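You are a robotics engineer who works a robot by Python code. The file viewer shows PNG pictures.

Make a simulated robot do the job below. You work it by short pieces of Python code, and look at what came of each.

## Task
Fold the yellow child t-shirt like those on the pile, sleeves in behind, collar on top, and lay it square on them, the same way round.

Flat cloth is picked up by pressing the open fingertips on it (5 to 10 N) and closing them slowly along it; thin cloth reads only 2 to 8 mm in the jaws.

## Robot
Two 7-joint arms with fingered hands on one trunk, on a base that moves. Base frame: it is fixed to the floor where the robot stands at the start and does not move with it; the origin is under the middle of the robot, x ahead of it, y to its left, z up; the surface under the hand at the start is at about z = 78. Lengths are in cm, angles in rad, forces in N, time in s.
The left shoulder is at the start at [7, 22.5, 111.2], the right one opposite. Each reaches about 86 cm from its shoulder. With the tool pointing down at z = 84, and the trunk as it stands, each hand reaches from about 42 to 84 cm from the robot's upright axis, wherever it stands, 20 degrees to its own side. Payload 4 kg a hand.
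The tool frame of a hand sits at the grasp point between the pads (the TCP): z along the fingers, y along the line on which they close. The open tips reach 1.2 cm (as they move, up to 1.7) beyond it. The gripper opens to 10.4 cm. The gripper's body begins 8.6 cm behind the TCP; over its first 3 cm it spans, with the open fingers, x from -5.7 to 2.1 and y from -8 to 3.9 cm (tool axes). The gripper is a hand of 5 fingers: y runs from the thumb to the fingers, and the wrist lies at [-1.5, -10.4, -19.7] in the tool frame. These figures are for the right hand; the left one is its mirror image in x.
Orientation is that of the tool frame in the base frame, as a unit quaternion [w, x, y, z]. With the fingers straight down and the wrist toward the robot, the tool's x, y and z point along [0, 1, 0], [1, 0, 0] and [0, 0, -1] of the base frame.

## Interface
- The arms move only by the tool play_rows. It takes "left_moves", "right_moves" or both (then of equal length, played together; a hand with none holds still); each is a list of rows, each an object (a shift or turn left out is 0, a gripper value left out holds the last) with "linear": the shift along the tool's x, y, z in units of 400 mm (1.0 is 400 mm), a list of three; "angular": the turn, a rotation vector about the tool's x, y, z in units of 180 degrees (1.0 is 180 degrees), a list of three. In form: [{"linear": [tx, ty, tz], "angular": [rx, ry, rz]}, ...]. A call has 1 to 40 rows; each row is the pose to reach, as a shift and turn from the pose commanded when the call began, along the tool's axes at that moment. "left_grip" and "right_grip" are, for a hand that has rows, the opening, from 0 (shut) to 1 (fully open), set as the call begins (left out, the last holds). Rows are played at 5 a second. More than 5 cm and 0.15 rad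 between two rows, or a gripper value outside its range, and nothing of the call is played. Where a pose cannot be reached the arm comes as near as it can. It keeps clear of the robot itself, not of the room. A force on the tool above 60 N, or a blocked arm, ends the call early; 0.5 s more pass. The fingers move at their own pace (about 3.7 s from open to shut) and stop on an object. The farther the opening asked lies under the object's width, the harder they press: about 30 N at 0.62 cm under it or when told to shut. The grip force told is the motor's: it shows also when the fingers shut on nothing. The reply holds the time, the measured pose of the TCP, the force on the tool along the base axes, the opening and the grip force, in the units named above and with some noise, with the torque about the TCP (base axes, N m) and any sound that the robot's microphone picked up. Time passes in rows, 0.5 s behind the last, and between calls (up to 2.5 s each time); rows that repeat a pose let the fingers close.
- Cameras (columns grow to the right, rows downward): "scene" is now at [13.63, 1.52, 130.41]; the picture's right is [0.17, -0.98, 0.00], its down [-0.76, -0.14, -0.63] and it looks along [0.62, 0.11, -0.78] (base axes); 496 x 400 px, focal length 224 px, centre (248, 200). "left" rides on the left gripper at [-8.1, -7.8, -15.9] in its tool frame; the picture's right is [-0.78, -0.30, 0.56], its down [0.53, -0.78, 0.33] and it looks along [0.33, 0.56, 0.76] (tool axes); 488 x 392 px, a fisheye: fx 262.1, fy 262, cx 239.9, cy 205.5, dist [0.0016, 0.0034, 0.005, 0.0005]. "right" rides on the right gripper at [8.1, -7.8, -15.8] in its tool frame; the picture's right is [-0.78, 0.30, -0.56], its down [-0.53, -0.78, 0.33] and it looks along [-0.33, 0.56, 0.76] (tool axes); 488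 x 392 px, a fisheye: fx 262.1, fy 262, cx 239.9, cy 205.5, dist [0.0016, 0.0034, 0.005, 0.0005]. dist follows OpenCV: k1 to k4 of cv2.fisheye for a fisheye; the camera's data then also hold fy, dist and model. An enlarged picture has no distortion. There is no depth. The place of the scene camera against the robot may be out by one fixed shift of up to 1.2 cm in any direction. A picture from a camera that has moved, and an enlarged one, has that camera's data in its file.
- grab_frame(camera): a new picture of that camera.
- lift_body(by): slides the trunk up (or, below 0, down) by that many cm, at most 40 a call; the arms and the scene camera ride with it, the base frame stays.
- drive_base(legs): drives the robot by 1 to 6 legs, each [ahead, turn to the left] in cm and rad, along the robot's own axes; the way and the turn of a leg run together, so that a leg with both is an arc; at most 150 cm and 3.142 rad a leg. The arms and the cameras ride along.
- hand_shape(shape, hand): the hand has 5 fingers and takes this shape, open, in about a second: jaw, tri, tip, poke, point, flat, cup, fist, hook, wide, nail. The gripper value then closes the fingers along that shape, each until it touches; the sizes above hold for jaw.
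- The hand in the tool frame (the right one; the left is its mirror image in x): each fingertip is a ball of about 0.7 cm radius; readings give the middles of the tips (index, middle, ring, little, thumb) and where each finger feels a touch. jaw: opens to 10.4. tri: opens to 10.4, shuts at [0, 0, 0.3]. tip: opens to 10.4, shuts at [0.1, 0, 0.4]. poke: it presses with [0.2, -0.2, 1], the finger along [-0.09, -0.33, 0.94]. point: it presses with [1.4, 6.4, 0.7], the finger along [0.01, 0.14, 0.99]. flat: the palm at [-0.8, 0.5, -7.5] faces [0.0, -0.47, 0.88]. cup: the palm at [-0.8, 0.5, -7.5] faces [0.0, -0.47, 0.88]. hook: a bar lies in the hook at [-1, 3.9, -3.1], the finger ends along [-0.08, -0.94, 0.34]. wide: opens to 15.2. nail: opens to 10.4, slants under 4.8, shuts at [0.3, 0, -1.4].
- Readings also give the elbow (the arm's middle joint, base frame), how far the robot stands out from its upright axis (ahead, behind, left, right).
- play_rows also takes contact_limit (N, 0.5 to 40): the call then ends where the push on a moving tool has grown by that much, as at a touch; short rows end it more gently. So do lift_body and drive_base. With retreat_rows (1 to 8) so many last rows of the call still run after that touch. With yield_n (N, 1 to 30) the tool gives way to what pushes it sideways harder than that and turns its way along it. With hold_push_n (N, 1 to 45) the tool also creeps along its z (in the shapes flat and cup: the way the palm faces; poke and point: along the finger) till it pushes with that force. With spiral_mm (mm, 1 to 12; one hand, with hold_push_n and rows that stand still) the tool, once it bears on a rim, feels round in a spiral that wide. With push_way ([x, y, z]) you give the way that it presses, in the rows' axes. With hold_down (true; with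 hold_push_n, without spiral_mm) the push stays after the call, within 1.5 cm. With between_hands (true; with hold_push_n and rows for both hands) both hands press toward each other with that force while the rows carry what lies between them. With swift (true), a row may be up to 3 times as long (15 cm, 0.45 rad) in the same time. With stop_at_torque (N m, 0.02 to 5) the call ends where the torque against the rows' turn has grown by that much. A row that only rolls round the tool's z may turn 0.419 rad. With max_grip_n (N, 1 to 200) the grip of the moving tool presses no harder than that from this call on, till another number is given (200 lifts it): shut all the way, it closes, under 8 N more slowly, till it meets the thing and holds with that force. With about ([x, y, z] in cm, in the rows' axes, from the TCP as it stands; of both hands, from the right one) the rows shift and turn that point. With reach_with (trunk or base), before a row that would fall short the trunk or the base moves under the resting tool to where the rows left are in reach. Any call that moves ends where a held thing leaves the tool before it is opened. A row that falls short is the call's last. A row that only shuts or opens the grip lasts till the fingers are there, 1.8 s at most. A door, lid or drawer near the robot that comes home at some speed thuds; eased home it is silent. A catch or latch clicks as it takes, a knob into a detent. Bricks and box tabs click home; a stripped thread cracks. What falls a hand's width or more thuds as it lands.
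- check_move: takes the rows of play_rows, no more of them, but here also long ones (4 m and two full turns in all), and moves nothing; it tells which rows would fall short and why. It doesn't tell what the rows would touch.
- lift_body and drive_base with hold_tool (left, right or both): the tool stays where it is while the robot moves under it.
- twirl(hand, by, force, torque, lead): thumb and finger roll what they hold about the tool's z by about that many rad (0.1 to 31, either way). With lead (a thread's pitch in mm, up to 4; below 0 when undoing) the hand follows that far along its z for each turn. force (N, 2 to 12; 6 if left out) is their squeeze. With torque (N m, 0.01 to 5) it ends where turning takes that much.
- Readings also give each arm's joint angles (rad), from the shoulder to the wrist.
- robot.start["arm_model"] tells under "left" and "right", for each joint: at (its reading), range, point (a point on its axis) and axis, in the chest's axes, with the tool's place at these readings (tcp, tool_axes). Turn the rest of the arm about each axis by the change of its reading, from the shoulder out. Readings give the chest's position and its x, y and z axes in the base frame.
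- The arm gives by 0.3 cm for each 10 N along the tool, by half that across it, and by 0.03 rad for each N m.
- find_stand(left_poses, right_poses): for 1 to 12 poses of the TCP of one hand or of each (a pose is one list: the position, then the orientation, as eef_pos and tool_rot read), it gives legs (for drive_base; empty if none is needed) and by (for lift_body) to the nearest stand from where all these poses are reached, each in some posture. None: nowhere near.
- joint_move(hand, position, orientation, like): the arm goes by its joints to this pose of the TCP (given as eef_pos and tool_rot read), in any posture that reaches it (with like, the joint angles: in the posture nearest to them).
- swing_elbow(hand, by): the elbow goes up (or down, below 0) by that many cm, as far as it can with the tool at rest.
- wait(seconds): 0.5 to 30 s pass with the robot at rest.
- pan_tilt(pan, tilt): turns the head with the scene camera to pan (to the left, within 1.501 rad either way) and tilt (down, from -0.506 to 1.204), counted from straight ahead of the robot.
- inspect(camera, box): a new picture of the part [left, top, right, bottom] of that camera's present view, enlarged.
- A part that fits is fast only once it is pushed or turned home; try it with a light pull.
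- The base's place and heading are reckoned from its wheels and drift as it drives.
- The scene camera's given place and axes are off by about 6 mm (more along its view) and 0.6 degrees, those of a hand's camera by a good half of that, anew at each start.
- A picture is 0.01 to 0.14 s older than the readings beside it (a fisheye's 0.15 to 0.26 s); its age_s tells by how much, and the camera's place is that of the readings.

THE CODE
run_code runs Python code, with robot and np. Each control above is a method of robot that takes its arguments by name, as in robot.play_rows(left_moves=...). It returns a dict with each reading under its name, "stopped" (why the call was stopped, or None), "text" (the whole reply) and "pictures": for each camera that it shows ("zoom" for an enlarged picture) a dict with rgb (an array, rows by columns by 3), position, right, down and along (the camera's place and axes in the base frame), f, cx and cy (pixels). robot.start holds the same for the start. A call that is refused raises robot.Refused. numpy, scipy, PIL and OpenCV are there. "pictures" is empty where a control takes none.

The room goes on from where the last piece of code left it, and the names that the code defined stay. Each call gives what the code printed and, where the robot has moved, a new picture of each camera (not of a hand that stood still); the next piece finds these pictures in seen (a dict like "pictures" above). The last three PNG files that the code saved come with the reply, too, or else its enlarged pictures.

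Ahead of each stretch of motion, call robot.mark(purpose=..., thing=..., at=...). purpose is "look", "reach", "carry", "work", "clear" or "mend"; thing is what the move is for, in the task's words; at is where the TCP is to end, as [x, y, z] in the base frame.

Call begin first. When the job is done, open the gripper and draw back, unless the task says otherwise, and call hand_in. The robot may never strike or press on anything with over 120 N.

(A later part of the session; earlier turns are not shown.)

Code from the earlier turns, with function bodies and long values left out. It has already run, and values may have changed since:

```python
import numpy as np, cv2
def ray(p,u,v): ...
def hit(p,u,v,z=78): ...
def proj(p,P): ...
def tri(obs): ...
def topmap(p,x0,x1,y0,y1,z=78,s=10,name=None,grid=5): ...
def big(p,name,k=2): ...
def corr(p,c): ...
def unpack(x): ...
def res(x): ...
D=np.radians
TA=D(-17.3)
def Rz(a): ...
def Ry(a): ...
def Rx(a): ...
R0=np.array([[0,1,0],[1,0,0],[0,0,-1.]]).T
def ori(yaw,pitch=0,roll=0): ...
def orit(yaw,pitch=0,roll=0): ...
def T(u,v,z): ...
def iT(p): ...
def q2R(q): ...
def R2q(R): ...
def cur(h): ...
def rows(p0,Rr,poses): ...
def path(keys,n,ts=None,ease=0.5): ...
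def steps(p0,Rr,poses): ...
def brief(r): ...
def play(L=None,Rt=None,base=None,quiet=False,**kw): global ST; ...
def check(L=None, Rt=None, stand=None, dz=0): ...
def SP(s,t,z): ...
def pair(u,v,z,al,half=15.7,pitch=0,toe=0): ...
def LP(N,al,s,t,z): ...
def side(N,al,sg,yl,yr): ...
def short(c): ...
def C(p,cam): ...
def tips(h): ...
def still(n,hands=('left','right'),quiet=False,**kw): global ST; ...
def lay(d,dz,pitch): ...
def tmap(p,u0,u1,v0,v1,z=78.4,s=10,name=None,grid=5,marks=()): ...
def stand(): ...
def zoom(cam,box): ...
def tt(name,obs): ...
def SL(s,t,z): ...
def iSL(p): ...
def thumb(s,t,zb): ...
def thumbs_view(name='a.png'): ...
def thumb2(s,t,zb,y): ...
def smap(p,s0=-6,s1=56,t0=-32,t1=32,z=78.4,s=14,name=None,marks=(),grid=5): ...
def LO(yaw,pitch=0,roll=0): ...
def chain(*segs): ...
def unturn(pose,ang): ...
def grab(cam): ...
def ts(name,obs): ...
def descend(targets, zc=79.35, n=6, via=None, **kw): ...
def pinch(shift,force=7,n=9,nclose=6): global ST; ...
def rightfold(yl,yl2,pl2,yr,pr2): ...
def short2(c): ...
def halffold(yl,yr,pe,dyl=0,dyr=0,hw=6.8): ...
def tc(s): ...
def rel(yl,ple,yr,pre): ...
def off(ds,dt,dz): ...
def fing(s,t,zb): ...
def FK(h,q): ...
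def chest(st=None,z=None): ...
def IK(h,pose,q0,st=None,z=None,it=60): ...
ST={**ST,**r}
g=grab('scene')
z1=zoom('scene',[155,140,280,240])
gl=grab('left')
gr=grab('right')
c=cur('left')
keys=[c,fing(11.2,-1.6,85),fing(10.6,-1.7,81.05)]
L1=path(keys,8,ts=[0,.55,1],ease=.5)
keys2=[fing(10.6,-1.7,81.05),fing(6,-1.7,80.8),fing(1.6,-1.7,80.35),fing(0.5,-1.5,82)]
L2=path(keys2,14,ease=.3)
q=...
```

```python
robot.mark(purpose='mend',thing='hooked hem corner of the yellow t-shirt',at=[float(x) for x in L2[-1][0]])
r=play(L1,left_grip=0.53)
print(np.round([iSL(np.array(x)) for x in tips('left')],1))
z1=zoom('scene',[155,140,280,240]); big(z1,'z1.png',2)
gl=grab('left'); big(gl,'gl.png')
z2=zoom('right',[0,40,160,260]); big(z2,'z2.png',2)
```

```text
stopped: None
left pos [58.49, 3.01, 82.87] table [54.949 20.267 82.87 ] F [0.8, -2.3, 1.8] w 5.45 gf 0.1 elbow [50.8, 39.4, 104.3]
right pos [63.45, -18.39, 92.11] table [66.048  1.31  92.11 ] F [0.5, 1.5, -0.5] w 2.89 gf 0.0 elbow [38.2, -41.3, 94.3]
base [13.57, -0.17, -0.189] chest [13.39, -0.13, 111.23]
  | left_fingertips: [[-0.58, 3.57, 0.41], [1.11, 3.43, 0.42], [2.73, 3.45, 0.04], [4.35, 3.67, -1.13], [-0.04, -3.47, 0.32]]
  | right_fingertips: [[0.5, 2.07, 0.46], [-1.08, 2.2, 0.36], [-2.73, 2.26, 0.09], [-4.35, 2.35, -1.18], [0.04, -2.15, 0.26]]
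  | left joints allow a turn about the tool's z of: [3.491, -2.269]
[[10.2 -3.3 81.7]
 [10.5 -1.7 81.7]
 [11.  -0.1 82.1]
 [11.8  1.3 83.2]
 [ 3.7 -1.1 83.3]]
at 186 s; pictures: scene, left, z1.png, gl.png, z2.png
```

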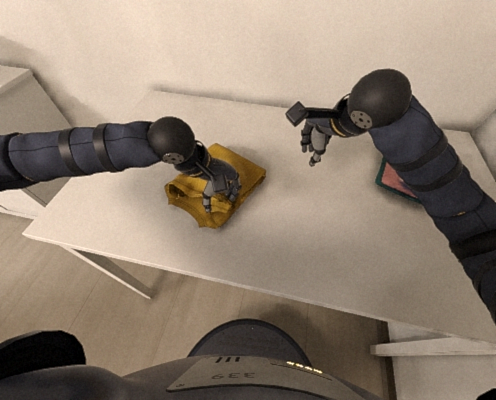

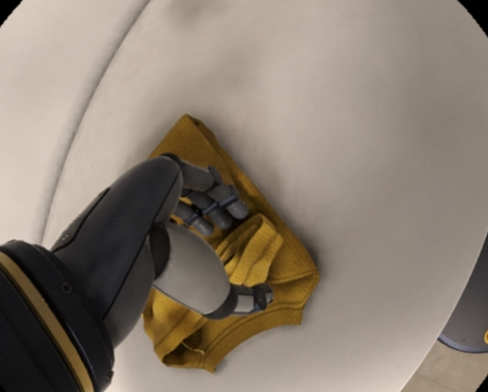

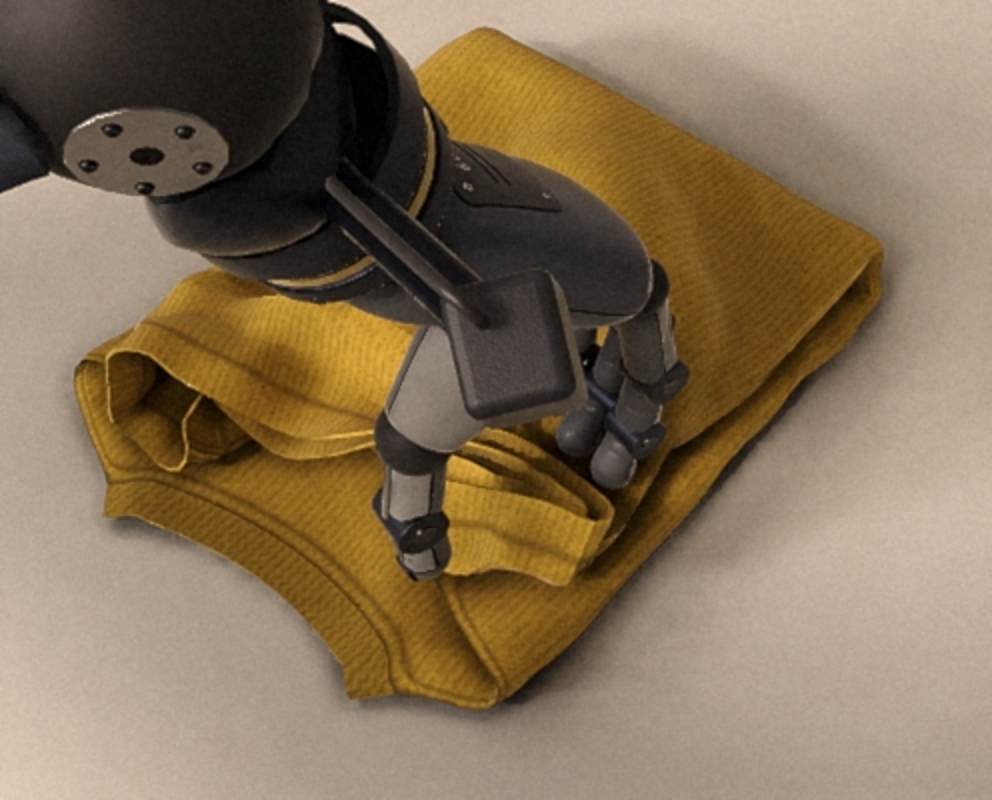

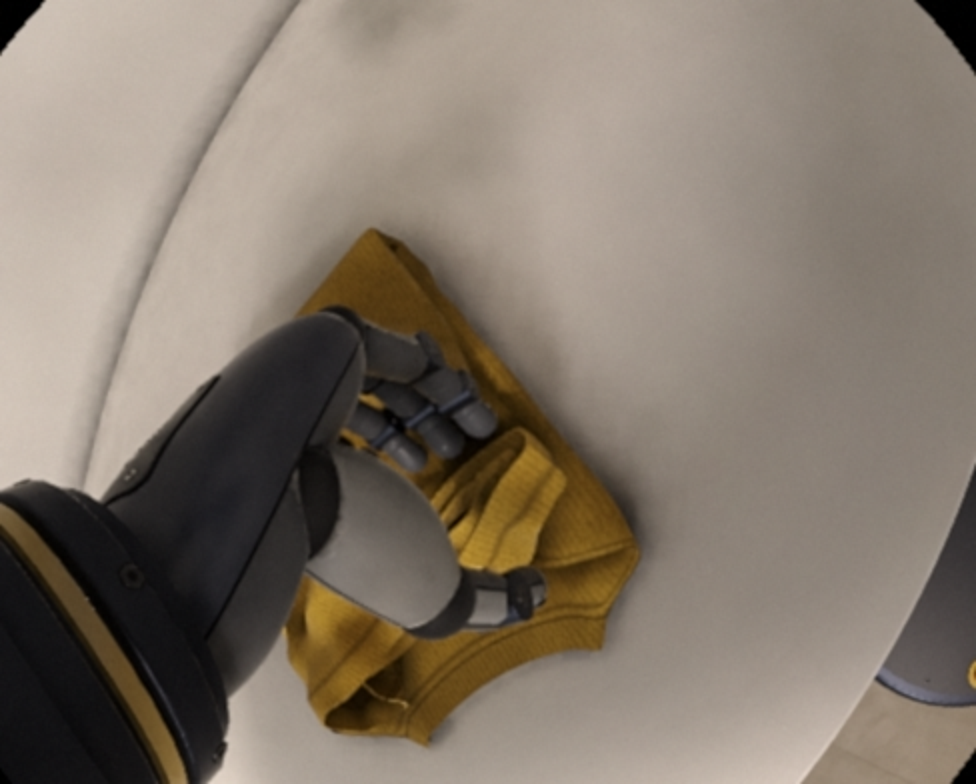

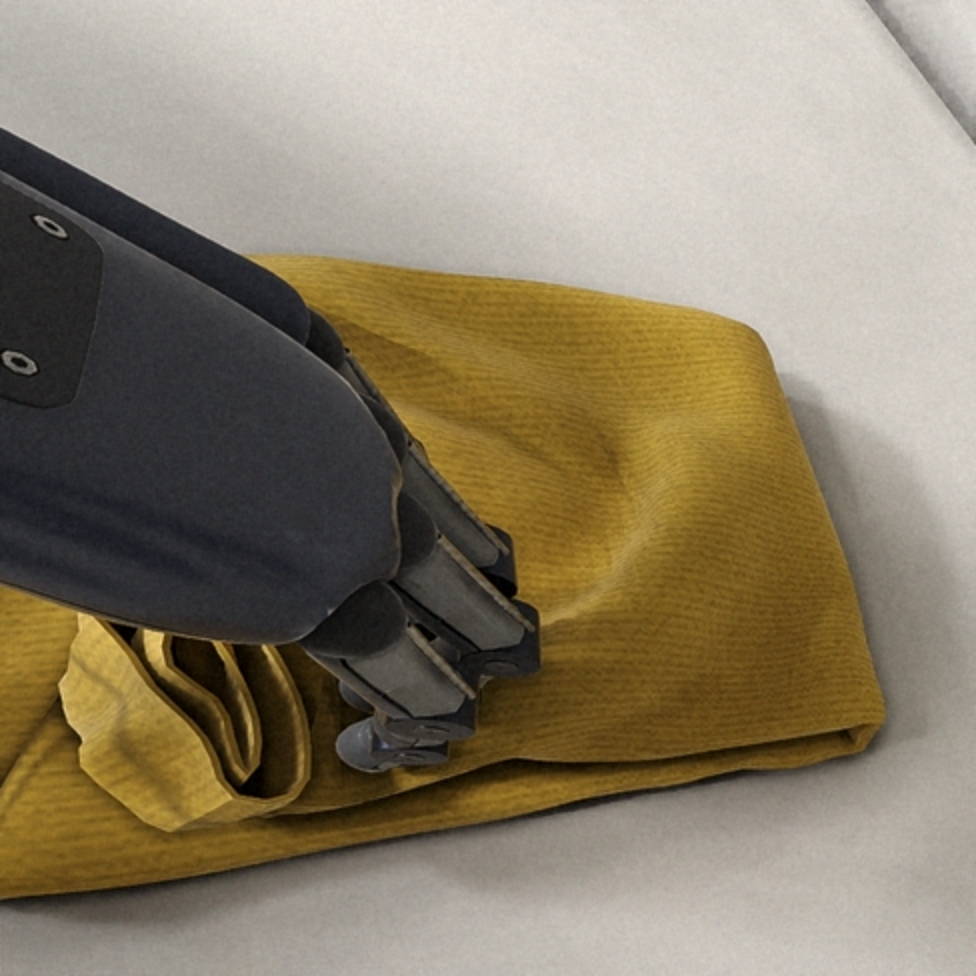

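```python
r=play(L2,base={'left':L1[-1]})
print(np.round([iSL(np.array(x)) for x in tips('left')],1))
z1=zoom('scene',[145,140,280,250]); big(z1,'z1.png',2)
z3=zoom('left',[100,20,340,300]); big(z3,'z3.png',2)
z2=zoom('right',[0,40,160,260]); big(z2,'z2.png',2)
```

```text
stopped: None
left pos [50.6, 9.27, 83.9] table [45.554 23.898 83.9  ] F [0.0, -1.3, 0.0] w 5.45 gf 0.1 elbow [45.1, 45.9, 105.9]
right pos [63.45, -18.4, 92.11] table [66.051  1.301 92.11 ] F [0.5, 1.5, -0.6] w 2.89 gf 0.1 elbow [38.2, -41.3, 94.3]
base [13.57, -0.17, -0.189] chest [13.39, -0.13, 111.26]
  | left_fingertips: [[-0.58, 3.57, 0.41], [1.11, 3.49, 0.37], [2.73, 3.45, 0.04], [4.35, 3.67, -1.13], [-0.04, -3.47, 0.32]]
  | right_fingertips: [[0.5, 2.07, 0.46], [-1.08, 2.2, 0.36], [-2.73, 2.26, 0.09], [-4.35, 2.35, -1.18], [0.04, -2.15, 0.26]]
  | left joints allow a turn about the tool's z of: [3.84, -0.175]
[[ 0.1 -3.1 82.8]
 [ 0.5 -1.5 82.8]
 [ 0.9  0.1 83.1]
 [ 1.7  1.5 84.2]
 [-6.4 -0.9 84.3]]
at 189 s; pictures: scene, left, z1.png, z3.png, z2.png
```

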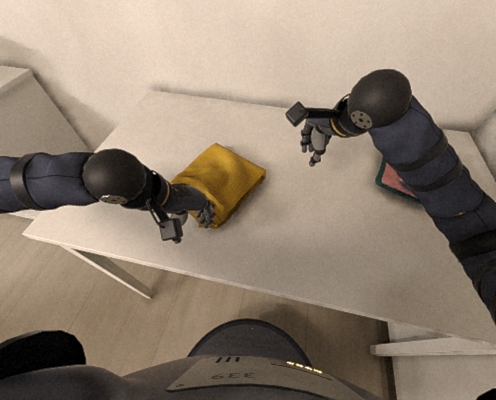

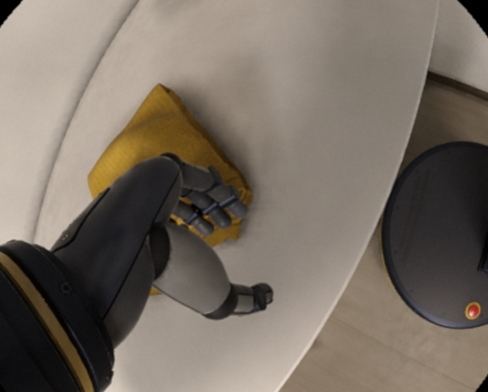

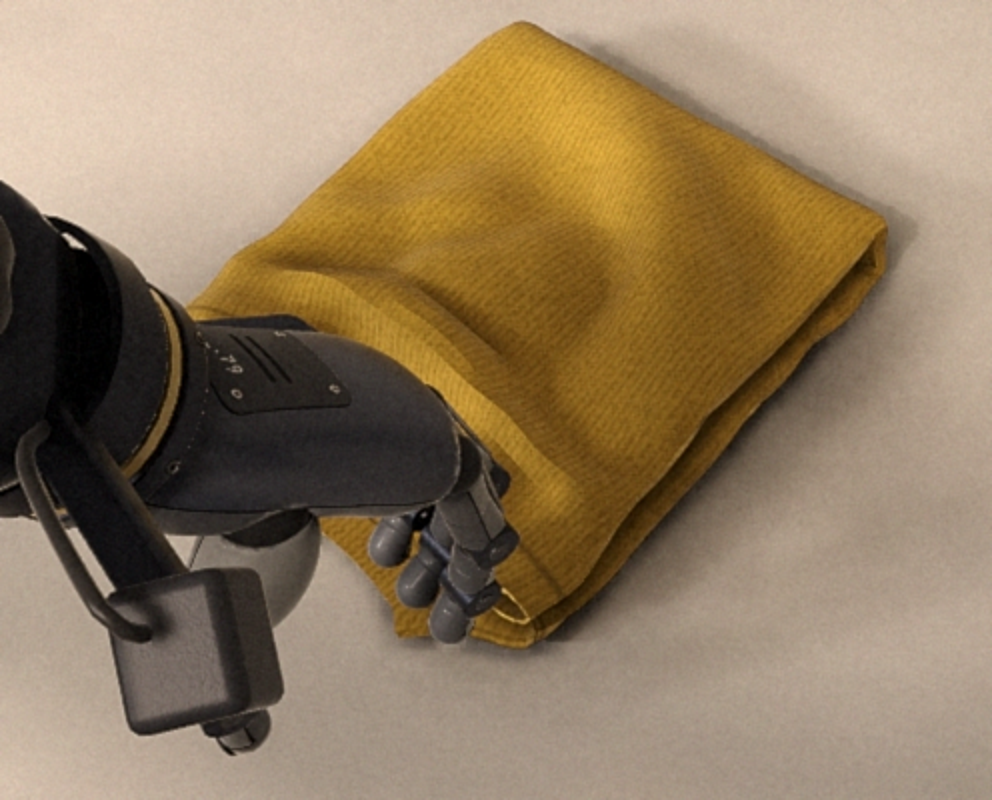

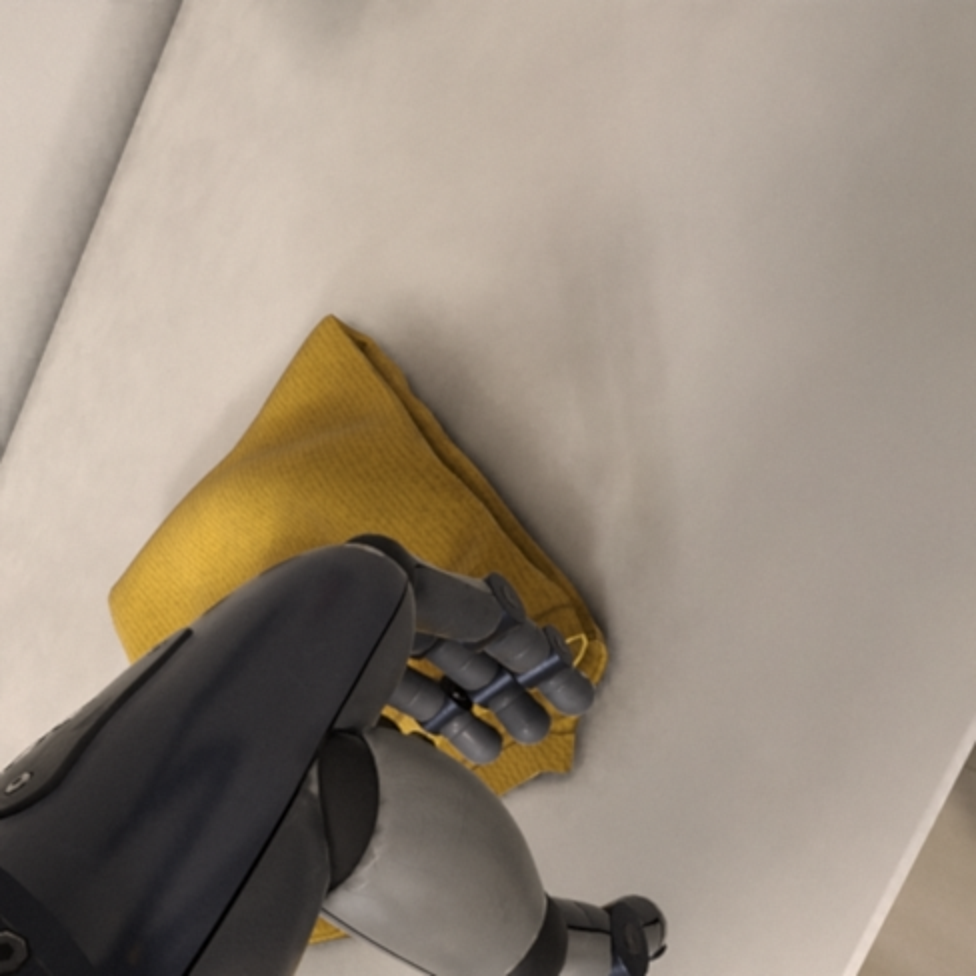

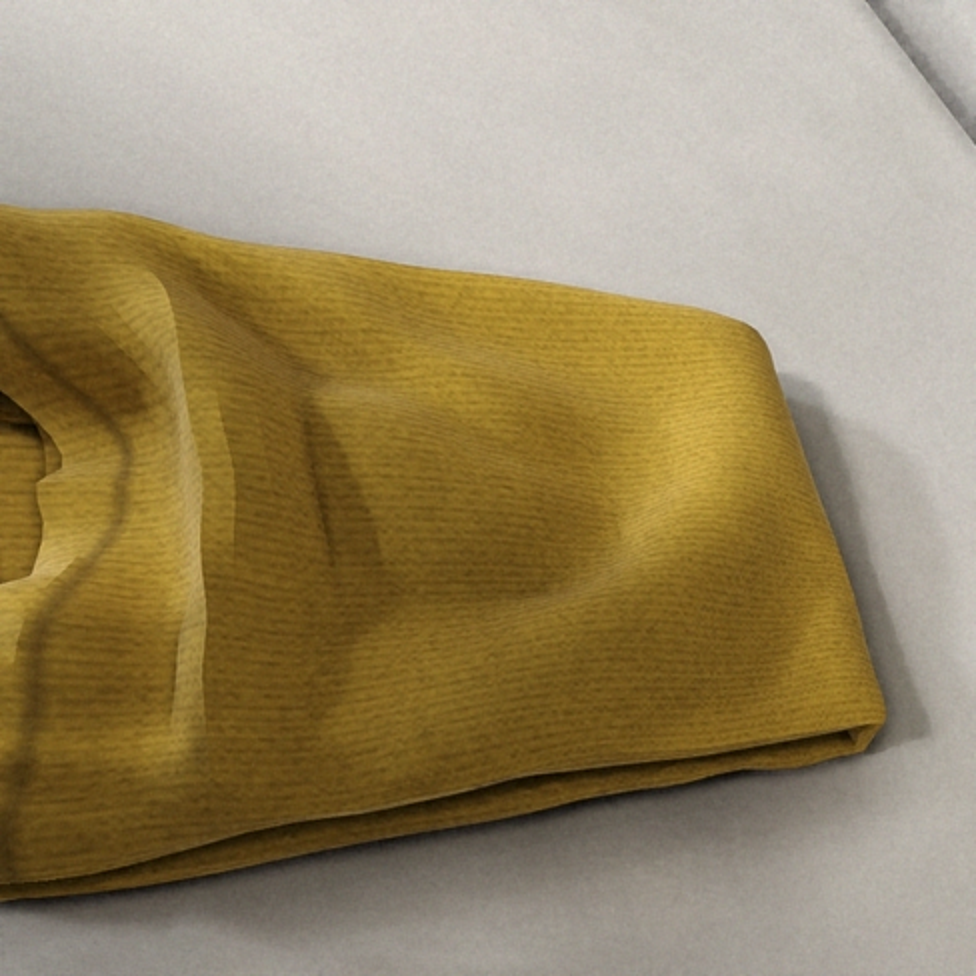

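```python
ts('R far top',[(z1,884/2,222/2),(z2,882/2,716/2),(z3,333/2,317/2)])
ts('R far bottom',[(z1,880/2,272/2),(z2,864/2,750/2)])
ts('L far top',[(z1,520/2,24/2),(z2,750/2,326/2),(z3,110/2,598/2)])
print(ST['left_joint angles'],ST['right_joint angles'])
print([j['range'] for j in robot.start['arm_model']['left']['joints']] if 'joints' in robot.start['arm_model']['left'] else robot.start['arm_model']['left'])
print([j['range'] for j in robot.start['arm_model']['right']['joints']] if 'joints' in robot.start['arm_model']['right'] else '')
print(ST['stands out'])
smap(z1,-4,32,-12,22,z=80.0,s=24,name='a.png')
```

```text
R far top [23.882 -5.614 80.85 ] [0.14 0.18 0.2 ]
R far bottom [23.441 -5.977 78.677] [0.01 0.01]
L far top [25.04  13.108 81.312] [0.16 0.04 0.13]
[1.227, 1.11, -1.456, 2.471, 1.054, -1.223, 0.691] [0.93, 0.459, -0.784, 2.039, 0.635, -1.766, 0.763]
{'at': [1.37829, 1.04737, -0.93881, 2.26998, 1.19346, -1.71514, 1.06657], 'range': [[-1.15192, 2.96706], [-0.40143, 2.56563], [-2.56563, 2.56563], [0.03491, 2.51327], [-2.86234, 2.86234], [-2.00713, 2.00713], [-3.00197, 3.00197]], 'point': [[6.98, 15.5, 0.01], [6.98, 22.5, 0.01], [11.84, 31.07, -0.94], [24.77, 50.28, -2.25], [29.48, 42.49, 2.17], [35.72, 24.23, 10.67], [39.03, 24.23, 6.28]], 'axis': [[0.0, -1.0, 0.0], [0.1911, 0.0, 0.9816], [-0.4906, -0.8661, 0.0955], [0.3479, -0.2952, -0.8898], [-0.2958, 0.8661, -0.403], [-0.6989, -0.4838, -0.5268], [-0.6019, -0.0001, 0.7986]], 'slides': [False, False, False, False, False, False, False], 'tcp': [46.17, 22.73, -9.05], 'tool_axes': [[-0.0006, 1.0, -0.0004], [1.0, 0.0006, 0.0001], [0.0001, -0.0004, -1.0]]}

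[59.0, 27.0, 58.0, 44.0]
at 189 s; pictures: a.png
```

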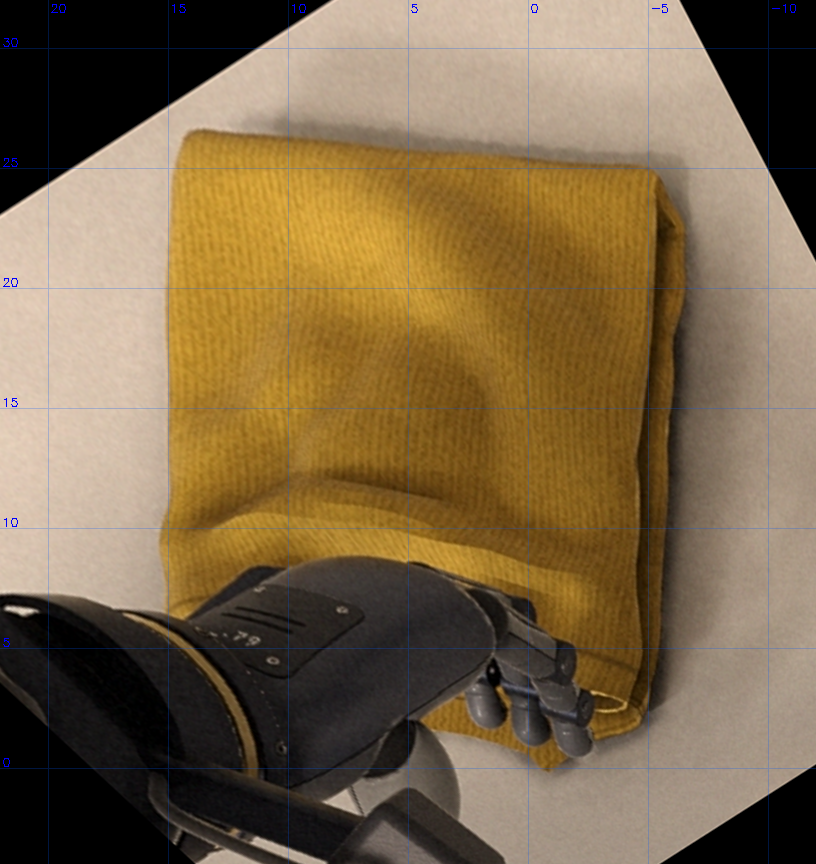

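```python
def edge_s(t): return 24.4+(t+5.6)*1.3/18.7
def pin(h,toe,pitch,roll,z=80.0,inn=0.95):
    t={'left':11.0,'right':-3.2}[h]; sg=1 if h=='right' else -1
    return (SL(edge_s(t)-inn,t,z),LO(-4+sg*toe,pitch,sg*roll))
def rep(h,poses,q=None,st=None,z=None,every=1,show=True):
    q=np.array(ST[h+'_joint angles'] if q is None else q)
    for i,p in enumerate(poses):
        q,err,el,wr=IK(h,p,q,st=st,z=z)
        if show and (i%every==every-1 or i==len(poses)-1): print(h,i,np.round(q,2),round(float(err),3),np.round(el,0),np.round(wr,0))
    return q
for toeL,toeR,roll,pitch in [(0,0,15,-8),(5,15,14,-8),(10,25,12,-8),(10,30,10,-8)]:
    a=pin('left',toeL,pitch,roll);b=pin('right',toeR,pitch,roll)
    L=path([cur('left'),(SL(6,5,88),LO(-12,-10,-4)),(a[0]+[0,0,6],a[1]),a],16)
    Rt=path([cur('right'),(b[0]+[0,0,6],b[1]),b],16)
    print(toeL,toeR,roll,pitch,short(check(L,Rt)))
    rep('left',L,every=99);rep('right',Rt,every=99)
    cl=a[0]+a[1]@np.array([-8.1,-7.8,-15.9]);cr=b[0]+b[1]@np.array([8.1,-7.8,-15.8]);print(' cams',np.linalg.norm(cl-cr).round(1))
```

```text
0 0 15 -8 every row is in reach
left 15 [ 1.24  0.58 -1.33  1.14  1.55 -1.    0.03] 0.0 [ 42.  46. 102.] [ 71.  36. 100.]
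right 15 [ 0.8   0.05 -0.9   1.54  0.18 -1.71  1.51] 0.0 [ 47. -15.  89.] [ 60.  11. 100.]
 cams 6.8
5 15 14 -8 every row is in reach
left 15 [ 1.25  0.56 -1.33  1.1   1.59 -1.03 -0.1 ] 0.0 [ 43.  46. 103.] [ 72.  36. 100.]
right 15 [ 0.81  0.11 -0.89  1.56  0.3  -1.59  1.27] 0.0 [ 47. -17.  89.] [ 61.   8. 100.]
 cams 8.2
10 25 12 -8 every row is in reach
left 15 [ 1.26  0.54 -1.33  1.07  1.6  -1.05 -0.21] 0.0 [ 43.  45. 103.] [ 73.  35. 100.]
right 15 [ 0.83  0.13 -0.89  1.54  0.39 -1.54  1.09] 0.0 [ 48. -18.  90.] [ 62.   8. 100.]
 cams 8.7
10 30 10 -8 every row is in reach
left 15 [ 1.26  0.55 -1.34  1.1   1.57 -1.04 -0.18] 0.0 [ 43.  46. 103.] [ 72.  35. 100.]
right 15 [ 0.85  0.14 -0.91  1.52  0.43 -1.52  1.  ] 0.0 [ 48. -18.  91.] [ 63.   8. 100.]
 cams 8.2
at 189 s; pictures: scene
```

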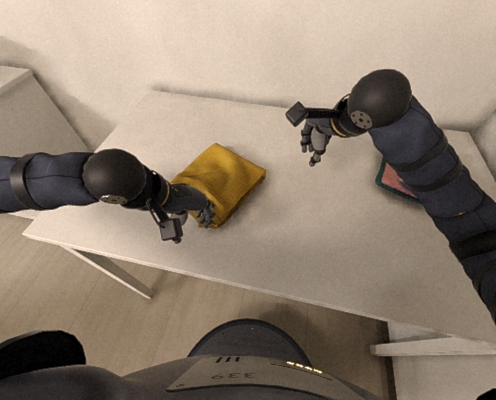

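```python
HALF=7.12
def G(u,v,z,al,pe=0,toe=(5,15),roll=14,half=HALF,dz=0):
    b=np.array([-np.sin(D(al)),np.cos(D(al))]);out=[]
    for sg,to in ((-1,toe[0]),(1,toe[1])):
        R=Rz(D(al)+TA)@Ry(-D(pe))@Rz(D(sg*to))@Ry(-D(-8))@Rx(D(sg*roll))@R0
        out.append((T(u-sg*half*b[0],v-sg*half*b[1],z-sg*dz),R))
    return out
PO=np.array([69.4,-29.2]);PA=-14.3
def PLuv(s,t): return PO+s*np.array([np.cos(D(PA)),np.sin(D(PA))])+t*np.array([-np.sin(D(PA)),np.cos(D(PA))])
def GP(s,z,pe,t=0,**k): return G(*PLuv(s,t),z,PA,pe,**k)
a=pin('left',5,-8,14);b=pin('right',15,-8,14)
m=iT((a[0]+b[0])/2);print(m, np.abs(G(m[0],m[1],80,-24)[0][1]-a[1]).max(),G(m[0],m[1],80,-24)[0][0]-a[0])
qL=rep('left',path([cur('left'),(a[0]+[0,0,6],a[1]),a],16),show=False);qR=rep('right',path([cur('right'),(b[0]+[0,0,6],b[1]),b],16),show=False)
def two(keys,n,**k): return path([x[0] for x in keys],n,**k),path([x[1] for x in keys],n,**k)
lift=[G(m[0],m[1],80,-24),G(m[0]-3,m[1]+1.3,88,-24,8),G(m[0]-7,m[1]+2,100,-22,25),G(68,18,107,-12,35,toe=(8,10))]
L,Rt=two(lift,20,ts=[0,1,2,3])
qL1=rep('left',L,qL,every=5);qR1=rep('right',Rt,qR,every=5)
for st in [(22.7,2.3,-25),(22,-1,-30),(19,3,-28)]:
    print('stand',st)
    # ride along
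    s0,h0=stand();d=D(st[2]-h0);Mx=np.array([[np.cos(d),-np.sin(d)],[np.sin(d),np.cos(d)]]);uv=Mx@(np.array([68,18])-s0)+st[:2];print(uv,-12+st[2]-h0)
    k=[G(*uv,107,-12+st[2]-h0,35,toe=(8,10)),GP(27,107,40,toe=(8,8)),GP(27,102.6,40,toe=(8,8)),GP(18,102,42,toe=(8,8)),GP(9,93,45,toe=(8,8)),GP(1.8,83.3,48,toe=(8,8)),GP(-6,85,48,toe=(8,8))]
    L2_,R2_=two(k,36,ts=range(7),ease=0)
    rep('left',L2_,qL1,st=st,every=6);rep('right',R2_,qR1,st=st,every=6)
```

```text
[72.99  19.919 80.   ] 2.220446049250313e-16 [0.004 0.    0.   ]
left 4 [ 1.26  0.69 -1.29  1.31  1.57 -1.   -0.02] 0.0 [ 40.  49. 104.] [ 69.  37. 104.]
left 9 [ 1.3   0.93 -1.2   1.67  1.56 -0.93  0.11] 0.0 [ 35.  55. 106.] [ 62.  39. 111.]
left 14 [ 1.37  1.06 -1.12  1.88  1.46 -0.85  0.31] 0.0 [ 32.  57. 109.] [ 56.  39. 117.]
left 19 [ 1.42  1.   -1.11  1.96  1.22 -0.85  0.58] 0.0 [ 33.  56. 109.] [ 54.  36. 120.]
right 4 [ 0.85  0.09 -0.92  1.67  0.25 -1.72  1.3 ] 0.0 [ 48. -16.  90.] [ 58.  10. 104.]
right 9 [ 1.    0.02 -0.99  1.86  0.16 -1.98  1.32] 0.0 [ 50. -14.  94.] [ 51.  12. 112.]
right 14 [ 1.43  0.13 -1.24  1.96  0.47 -2.    1.57] 0.0 [ 55. -16. 107.] [ 47.  12. 118.]
right 19 [ 1.48  0.28 -1.2   2.03  0.46 -1.89  1.47] 0.0 [ 55. -21. 109.] [ 48.   7. 120.]
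stand (22.7, 2.3, -25)
[ 76.979 -14.361] -43.47109767202744
left 5 [ 1.53  0.21 -1.24  1.06  0.51 -0.94  1.03] 0.0 [ 70.  10. 110.] [ 82. -17. 118.]
left 11 [ 1.45  0.22 -1.26  1.08  0.43 -0.9   1.1 ] 0.0 [ 70.  11. 108.] [ 82. -17. 114.]
left 17 [ 1.38  0.35 -1.28  1.54  0.29 -1.18  1.28] 0.0 [ 71.  15. 106.] [ 73. -15. 112.]
left 23 [ 1.18  0.4  -1.4   1.85 -0.02 -1.35  1.5 ] 0.0 [ 69.  18. 100.] [ 63. -13. 102.]
left 29 [ 0.98  0.38 -1.58  1.91 -0.37 -1.45  1.66] 0.0 [66. 18. 94.] [ 56. -11.  92.]
left 35 [ 0.92  0.33 -1.62  2.1  -0.44 -1.7   1.6 ] 0.0 [65. 17. 92.] [48. -9. 93.]
right 5 [ 1.51  0.33 -1.1   0.8   1.29 -0.65  0.03] 0.0 [ 45. -43. 110.] [ 74. -45. 118.]
right 11 [ 1.43  0.34 -1.11  0.83  1.27 -0.58  0.04] 0.0 [ 44. -43. 108.] [ 74. -45. 114.]
right 17 [ 1.31  0.65 -1.12  1.43  0.93 -0.63  0.52] 0.0 [ 36. -49. 105.] [ 65. -43. 112.]
right 23 [ 0.95  0.85 -1.02  1.82  0.49 -0.56  0.84] 0.0 [ 27. -51.  99.] [ 56. -41. 102.]
right 29 [ 0.46  0.88 -0.81  1.94  0.03 -0.42  1.02] 0.0 [ 19. -48.  92.] [ 49. -39.  92.]
right 35 [ 0.19  1.03 -0.64  2.21 -0.09 -0.48  1.13] 0.0 [ 12. -48.  94.] [ 41. -37.  93.]
stand (22, -1, -30)
[ 74.621 -22.329] -48.47109767202744
left 5 [ 1.49  0.45 -1.2   1.28  0.51 -1.01  1.05] 0.0 [ 72.  11. 109.] [ 82. -17. 118.]
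left 11 [ 1.41  0.46 -1.22  1.3   0.43 -0.97  1.11] 0.0 [ 72.  11. 107.] [ 82. -17. 114.]
left 17 [ 1.34  0.57 -1.23  1.72  0.3  -1.21  1.28] 0.0 [ 72.  15. 105.] [ 73. -15. 112.]
left 23 [ 1.13  0.62 -1.35  2.01 -0.03 -1.37  1.5 ] 0.0 [ 70.  17. 100.] [ 63. -13. 102.]
left 29 [ 0.91  0.58 -1.52  2.06 -0.41 -1.47  1.66] 0.0 [67. 18. 94.] [ 56. -11.  92.]
left 35 [ 0.85  0.52 -1.58  2.25 -0.5  -1.72  1.59] 0.0 [66. 17. 92.] [48. -9. 93.]
right 5 [ 1.54  0.11 -1.1   0.66  1.29 -0.62  0.  ] 0.0 [ 44. -42. 111.] [ 74. -45. 118.]
right 11 [ 1.46  0.13 -1.12  0.69  1.26 -0.56  0.02] 0.0 [ 44. -43. 109.] [ 74. -45. 114.]
right 17 [ 1.34  0.46 -1.16  1.36  0.86 -0.65  0.57] 0.0 [ 36. -50. 105.] [ 65. -43. 112.]
right 23 [ 1.    0.66 -1.08  1.77  0.43 -0.62  0.85] 0.0 [ 28. -52.  97.] [ 56. -41. 102.]
right 29 [ 0.58  0.72 -0.95  1.91  0.01 -0.49  0.98] 0.0 [ 20. -49.  90.] [ 49. -39.  92.]
right 35 [ 0.4   0.87 -0.86  2.19 -0.07 -0.58  1.04] 0.0 [ 13. -50.  91.] [ 41. -37.  93.]
stand (19, 3, -28)
[ 72.333 -16.479] -46.47109767202744
left 5 [ 1.54  0.22 -1.23  0.9   0.55 -0.85  0.95] 0.0 [ 67.   9. 111.] [ 82. -17. 118.]
left 11 [ 1.47  0.24 -1.25  0.93  0.48 -0.81  1.02] 0.0 [ 67.  10. 109.] [ 82. -17. 114.]
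left 17 [ 1.39  0.4  -1.26  1.45  0.31 -1.09  1.24] 0.0 [ 68.  15. 106.] [ 73. -15. 112.]
left 23 [ 1.18  0.47 -1.36  1.78 -0.01 -1.27  1.48] 0.0 [ 67.  18. 100.] [ 63. -13. 102.]
left 29 [ 0.96  0.45 -1.5   1.86 -0.35 -1.36  1.65] 0.0 [64. 19. 94.] [ 56. -11.  92.]
left 35 [ 0.91  0.42 -1.54  2.08 -0.41 -1.61  1.6 ] 0.0 [63. 18. 92.] [48. -9. 93.]
right 5 [ 1.64 -0.09 -0.97  0.03  1.68 -0.63 -0.63] 0.078 [ 45. -31. 115.] [ 74. -44. 116.]
right 11 [ 1.58 -0.09 -0.98  0.03  1.75 -0.58 -0.71] 0.066 [ 46. -32. 113.] [ 74. -44. 112.]
right 17 [ 2.97 -0.4  -0.67  0.03  1.88 -1.65 -3.  ] 2.038 [ 24.  -9. 141.] [ 35.  -2. 169.]
right 23 [ 2.97 -0.4  -1.    0.03  1.48 -1.96 -3.  ] 2.231 [ 25.  -9. 141.] [ 35.  -2. 169.]
right 29 [ 2.97 -0.4  -0.92  0.03  1.5  -1.5  -3.  ] 2.763 [ 25.  -9. 141.] [ 35.  -2. 169.]
right 35 [ 2.97 -0.4  -0.55  0.03  1.81 -1.95 -3.  ] 2.369 [ 24. -10. 141.] [ 35.  -2. 169.]
at 189 s; pictures: none, as the robot has not moved
```

```python
def G(u,v,z,al,pe=0,toe=(5,15),roll=(14,14),half=HALF,dz=0):
    b=np.array([-np.sin(D(al)),np.cos(D(al))]);out=[]
    for sg,to,ro in ((-1,toe[0],roll[0]),(1,toe[1],roll[1])):
        R=Rz(D(al)+TA)@Ry(-D(pe))@Rz(D(sg*to))@Ry(-D(-8))@Rx(D(sg*ro))@R0
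        out.append((T(u-sg*half*b[0],v-sg*half*b[1],z-sg*dz),R))
    return out
def camsep(g): return np.linalg.norm(g[0][0]+g[0][1]@np.array([-8.1,-7.8,-15.9])-g[1][0]-g[1][1]@np.array([8.1,-7.8,-15.8])).round(1)
kw=dict(toe=(12,5),roll=(20,9))
print(camsep(GP(2,83,45,**kw)))
lift=[G(m[0],m[1],80,-24),G(m[0]-2.5,m[1]+1,88,-24,5),G(m[0]-5,m[1]+1.5,100,-22,12),G(70,18,107,-12,18,toe=(8,12)),G(76,11,108,8,28,toe=(10,7),roll=(16,12))]
L,Rt=two(lift,25,ts=[0,1,2,3,4])
qL1=rep('left',L,qL,every=5);qR1=rep('right',Rt,qR,every=5)
for st,zc in [((22.9,5,-22),None),((22.9,5,-22),119),((23,3,-20),None)]:
    print('stand',st,zc)
    s0,h0=stand();d=D(st[2]-h0);Mx=np.array([[np.cos(d),-np.sin(d)],[np.sin(d),np.cos(d)]]);uv=Mx@(np.array([76,11])-s0)+st[:2];print(uv,8+st[2]-h0)
    k=[G(*uv,108+((zc-111.2) if zc else 0),8+st[2]-h0,28,toe=(10,7),roll=(16,12)),GP(27,107,40,**kw),GP(27,102.6,40,**kw),GP(18,102,42,**kw),GP(9,93,45,**kw),GP(1.8,83.3,48,**kw),GP(-6,85,48,**kw)]
    L2_,R2_=two(k,36,ts=range(7),ease=0)
    rep('left',L2_,qL1,st=st,z=zc,every=6);rep('right',R2_,qR1,st=st,z=zc,every=6)
```

```text
8.2
left 4 [ 1.28  0.67 -1.3   1.27  1.58 -1.04 -0.02] 0.0 [ 41.  49. 104.] [ 70.  37. 104.]
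left 9 [ 1.38  0.82 -1.23  1.52  1.59 -1.09  0.11] 0.0 [ 38.  52. 107.] [ 65.  38. 113.]
left 14 [ 1.52  0.86 -1.17  1.64  1.56 -1.14  0.3 ] 0.0 [ 37.  53. 111.] [ 62.  37. 122.]
left 19 [ 1.59  0.79 -1.21  1.75  1.28 -1.11  0.69] 0.0 [ 39.  52. 112.] [ 59.  31. 124.]
left 24 [ 1.61  0.65 -1.27  1.78  0.94 -1.17  1.07] 0.0 [ 42.  48. 113.] [ 59.  24. 122.]
right 4 [ 0.86  0.09 -0.9   1.66  0.28 -1.72  1.29] 0.0 [ 48. -16.  91.] [ 59.  10. 104.]
right 9 [ 1.    0.03 -0.88  1.78  0.29 -1.96  1.29] 0.0 [ 51. -14.  95.] [ 55.  11. 113.]
right 14 [ 1.3   0.1  -0.92  1.81  0.53 -2.    1.32] 0.0 [ 54. -16. 104.] [ 53.   9. 122.]
right 19 [ 1.31  0.28 -0.84  1.84  0.6  -1.79  1.07] 0.0 [ 54. -22. 104.] [ 57.   2. 124.]
right 24 [ 1.26  0.44 -0.77  1.77  0.68 -1.48  0.79] 0.0 [ 53. -27. 103.] [ 62.  -5. 123.]
stand (22.9, 5, -22) None
[ 81.672 -18.765] -20.471097672027444
left 5 [ 1.59  0.08 -1.34  0.84  0.73 -0.73  0.93] 0.0 [ 69.  11. 112.] [ 83. -15. 118.]
left 11 [ 1.52  0.09 -1.36  0.87  0.64 -0.69  1.  ] 0.0 [ 69.  12. 110.] [ 83. -15. 114.]
left 17 [ 1.46  0.26 -1.37  1.4   0.4  -0.97  1.29] 0.0 [ 70.  17. 108.] [ 74. -13. 112.]
left 23 [ 1.25  0.33 -1.47  1.74  0.04 -1.16  1.53] 0.0 [ 69.  20. 102.] [ 65. -11. 102.]
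left 29 [ 1.04  0.32 -1.61  1.82 -0.31 -1.27  1.69] 0.0 [66. 21. 95.] [58. -9. 92.]
left 35 [ 0.99  0.28 -1.65  2.03 -0.37 -1.52  1.63] 0.0 [65. 20. 93.] [50. -7. 93.]
right 5 [ 1.36  0.35 -0.71  0.91  0.88 -0.8   0.08] 0.0 [ 46. -39. 106.] [ 74. -43. 118.]
right 11 [ 1.28  0.36 -0.72  0.94  0.87 -0.74  0.08] 0.0 [ 45. -40. 104.] [ 74. -43. 114.]
right 17 [ 1.05  0.6  -0.67  1.49  0.72 -0.86  0.37] 0.0 [ 38. -44.  99.] [ 65. -41. 112.]
right 23 [ 0.63  0.77 -0.58  1.86  0.48 -0.73  0.58] 0.0 [ 27. -45.  93.] [ 56. -39. 102.]
right 29 [ 0.18  0.77 -0.43  1.98  0.17 -0.49  0.69] 0.0 [ 18. -42.  88.] [ 49. -37.  92.]
right 35 [-0.12  0.86 -0.23  2.24  0.1  -0.52  0.77] 0.0 [ 11. -41.  89.] [ 41. -35.  93.]
stand (22.9, 5, -22) 119
[ 81.672 -18.765] -20.471097672027444
left 5 [ 1.47  0.09 -1.38  0.87  0.57 -0.65  1.06] 0.0 [ 69.  12. 116.] [ 83. -15. 118.]
left 11 [ 1.4   0.09 -1.39  0.85  0.47 -0.6   1.12] 0.0 [ 68.  12. 114.] [ 83. -15. 114.]
left 17 [ 1.3   0.26 -1.38  1.38  0.22 -0.91  1.36] 0.0 [ 69.  17. 111.] [ 74. -13. 112.]
left 23 [ 1.07  0.31 -1.46  1.64 -0.16 -1.07  1.57] 0.0 [ 67.  20. 104.] [ 65. -11. 102.]
left 29 [ 0.85  0.29 -1.58  1.64 -0.52 -1.14  1.74] 0.0 [63. 21. 98.] [58. -9. 92.]
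left 35 [ 0.77  0.29 -1.62  1.86 -0.57 -1.35  1.67] 0.0 [61. 22. 96.] [50. -7. 93.]
right 5 [ 1.23  0.37 -0.75  0.94  0.87 -0.68  0.09] 0.0 [ 45. -40. 110.] [ 74. -43. 118.]
right 11 [ 1.16  0.37 -0.76  0.92  0.87 -0.6   0.07] 0.0 [ 44. -39. 108.] [ 74. -43. 114.]
right 17 [ 0.91  0.59 -0.68  1.47  0.65 -0.71  0.38] 0.0 [ 36. -43. 103.] [ 65. -41. 112.]
right 23 [ 0.48  0.71 -0.56  1.77  0.37 -0.56  0.55] 0.0 [ 26. -43.  97.] [ 56. -39. 102.]
right 29 [ 0.08  0.64 -0.4   1.8   0.1  -0.3   0.59] 0.0 [ 18. -38.  92.] [ 49. -37.  92.]
right 35 [-0.21  0.7  -0.24  2.06  0.05 -0.33  0.62] 0.0 [ 10. -36.  94.] [ 41. -35.  93.]
stand (23, 3, -20) None
[ 82.566 -18.699] -18.471097672027444
left 5 [ 1.59  0.09 -1.34  0.89  0.74 -0.73  0.92] 0.0 [ 69.  11. 112.] [ 83. -15. 118.]
left 11 [ 1.52  0.1  -1.36  0.91  0.65 -0.69  1.  ] 0.0 [ 69.  12. 110.] [ 83. -15. 114.]
left 17 [ 1.45  0.27 -1.36  1.44  0.4  -0.97  1.27] 0.0 [ 70.  17. 108.] [ 74. -13. 112.]
left 23 [ 1.24  0.34 -1.46  1.77  0.04 -1.15  1.51] 0.0 [ 69.  20. 101.] [ 65. -11. 102.]
left 29 [ 1.01  0.34 -1.6   1.86 -0.33 -1.25  1.66] 0.0 [66. 21. 94.] [58. -9. 92.]
left 35 [ 0.96  0.31 -1.64  2.07 -0.39 -1.49  1.61] 0.0 [65. 20. 93.] [50. -7. 93.]
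right 5 [ 1.32  0.41 -0.72  1.04  0.82 -0.84  0.18] 0.0 [ 46. -42. 105.] [ 74. -43. 118.]
right 11 [ 1.24  0.42 -0.72  1.06  0.79 -0.78  0.2 ] 0.0 [ 45. -42. 103.] [ 74. -43. 114.]
right 17 [ 1.02  0.63 -0.66  1.58  0.67 -0.89  0.45] 0.0 [ 38. -46.  98.] [ 65. -41. 112.]
right 23 [ 0.6   0.8  -0.57  1.93  0.41 -0.76  0.67] 0.0 [ 28. -47.  93.] [ 56. -39. 102.]
right 29 [ 0.13  0.79 -0.42  2.04  0.05 -0.53  0.8 ] 0.0 [ 19. -44.  88.] [ 49. -37.  92.]
right 35 [-0.18  0.87 -0.23  2.3  -0.03 -0.56  0.88] 0.0 [ 11. -43.  90.] [ 41. -35.  93.]
at 189 s; pictures: none, as the robot has not moved
```

```python
a=pin('left',5,-8,14);b=pin('right',15,-8,14)
ha=(a[0]+[0,0,4.6],a[1]);hb=(b[0]+[0,0,4.6],b[1])
L=path([cur('left'),(SL(1,0.5,88),LO(-13,-11,-2)),(SL(15,8,89),LO(-10,-9,-10)),ha],16,ts=[0,.22,.65,1])
Rt=path([cur('right'),(SL(24.2,-8,88.5),LO(24,-5,9)),hb],16,ts=[0,.6,1])
print(short(check(L,Rt)),steps(*cur('left'),L),steps(*cur('right'),Rt))
robot.mark(purpose='reach',thing='fold edge of the yellow t-shirt',at=[float(x) for x in a[0]])
r=play(L,Rt,left_grip=0.28)
for h in ('left','right'): print(np.round([iSL(np.array(x)) for x in tips(h)],1))
z1=zoom('scene',[145,110,305,240]); big(z1,'z1.png',2)
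gl=grab('left'); big(gl,'gl.png')
gr=grab('right'); big(gr,'gr.png')
```

```text
every row is in reach (np.float64(3.19922548361245), 0.029197766549467406) (np.float64(1.1426104858432755), 0.0472956487848761)
stopped: None
left pos [80.35, 2.65, 84.44] table [75.927 26.424 84.44 ] F [-1.4, 1.3, 1.0] w 3.02 gf 0.1 elbow [55.0, 31.5, 104.6]
right pos [70.88, -8.04, 84.55] table [70.064 13.402 84.55 ] F [-0.8, -0.3, -0.2] w 2.89 gf 0.0 elbow [42.3, -32.0, 93.1]
base [13.57, -0.17, -0.189] chest [13.42, -0.15, 111.25]
  | left_fingertips: [[-0.54, 2.22, 0.34], [1.12, 2.18, 0.4], [2.65, 2.21, 0.0], [4.23, 2.44, -1.21], [-0.09, -2.22, 0.31]]
  | right_fingertips: [[0.5, 2.07, 0.46], [-1.08, 2.2, 0.36], [-2.73, 2.26, 0.09], [-4.35, 2.35, -1.18], [0.04, -2.15, 0.26]]
  | left joints allow a turn about the tool's z of: [0.698, -2.094]
  | right joints allow a turn about the tool's z of: [1.745, -2.793]
[[26.7 10.1 83.9]
 [26.8 11.7 83.5]
 [27.1 13.2 83.5]
 [27.8 15.  84.2]
 [22.4 11.2 84.5]]
[[25.4 -2.2 83.9]
 [25.8 -3.8 83.6]
 [26.2 -5.4 83.5]
 [26.8 -7.2 84.3]
 [21.4 -3.5 84.6]]
at 193 s; pictures: scene, right, left, z1.png, gl.png, gr.png
```

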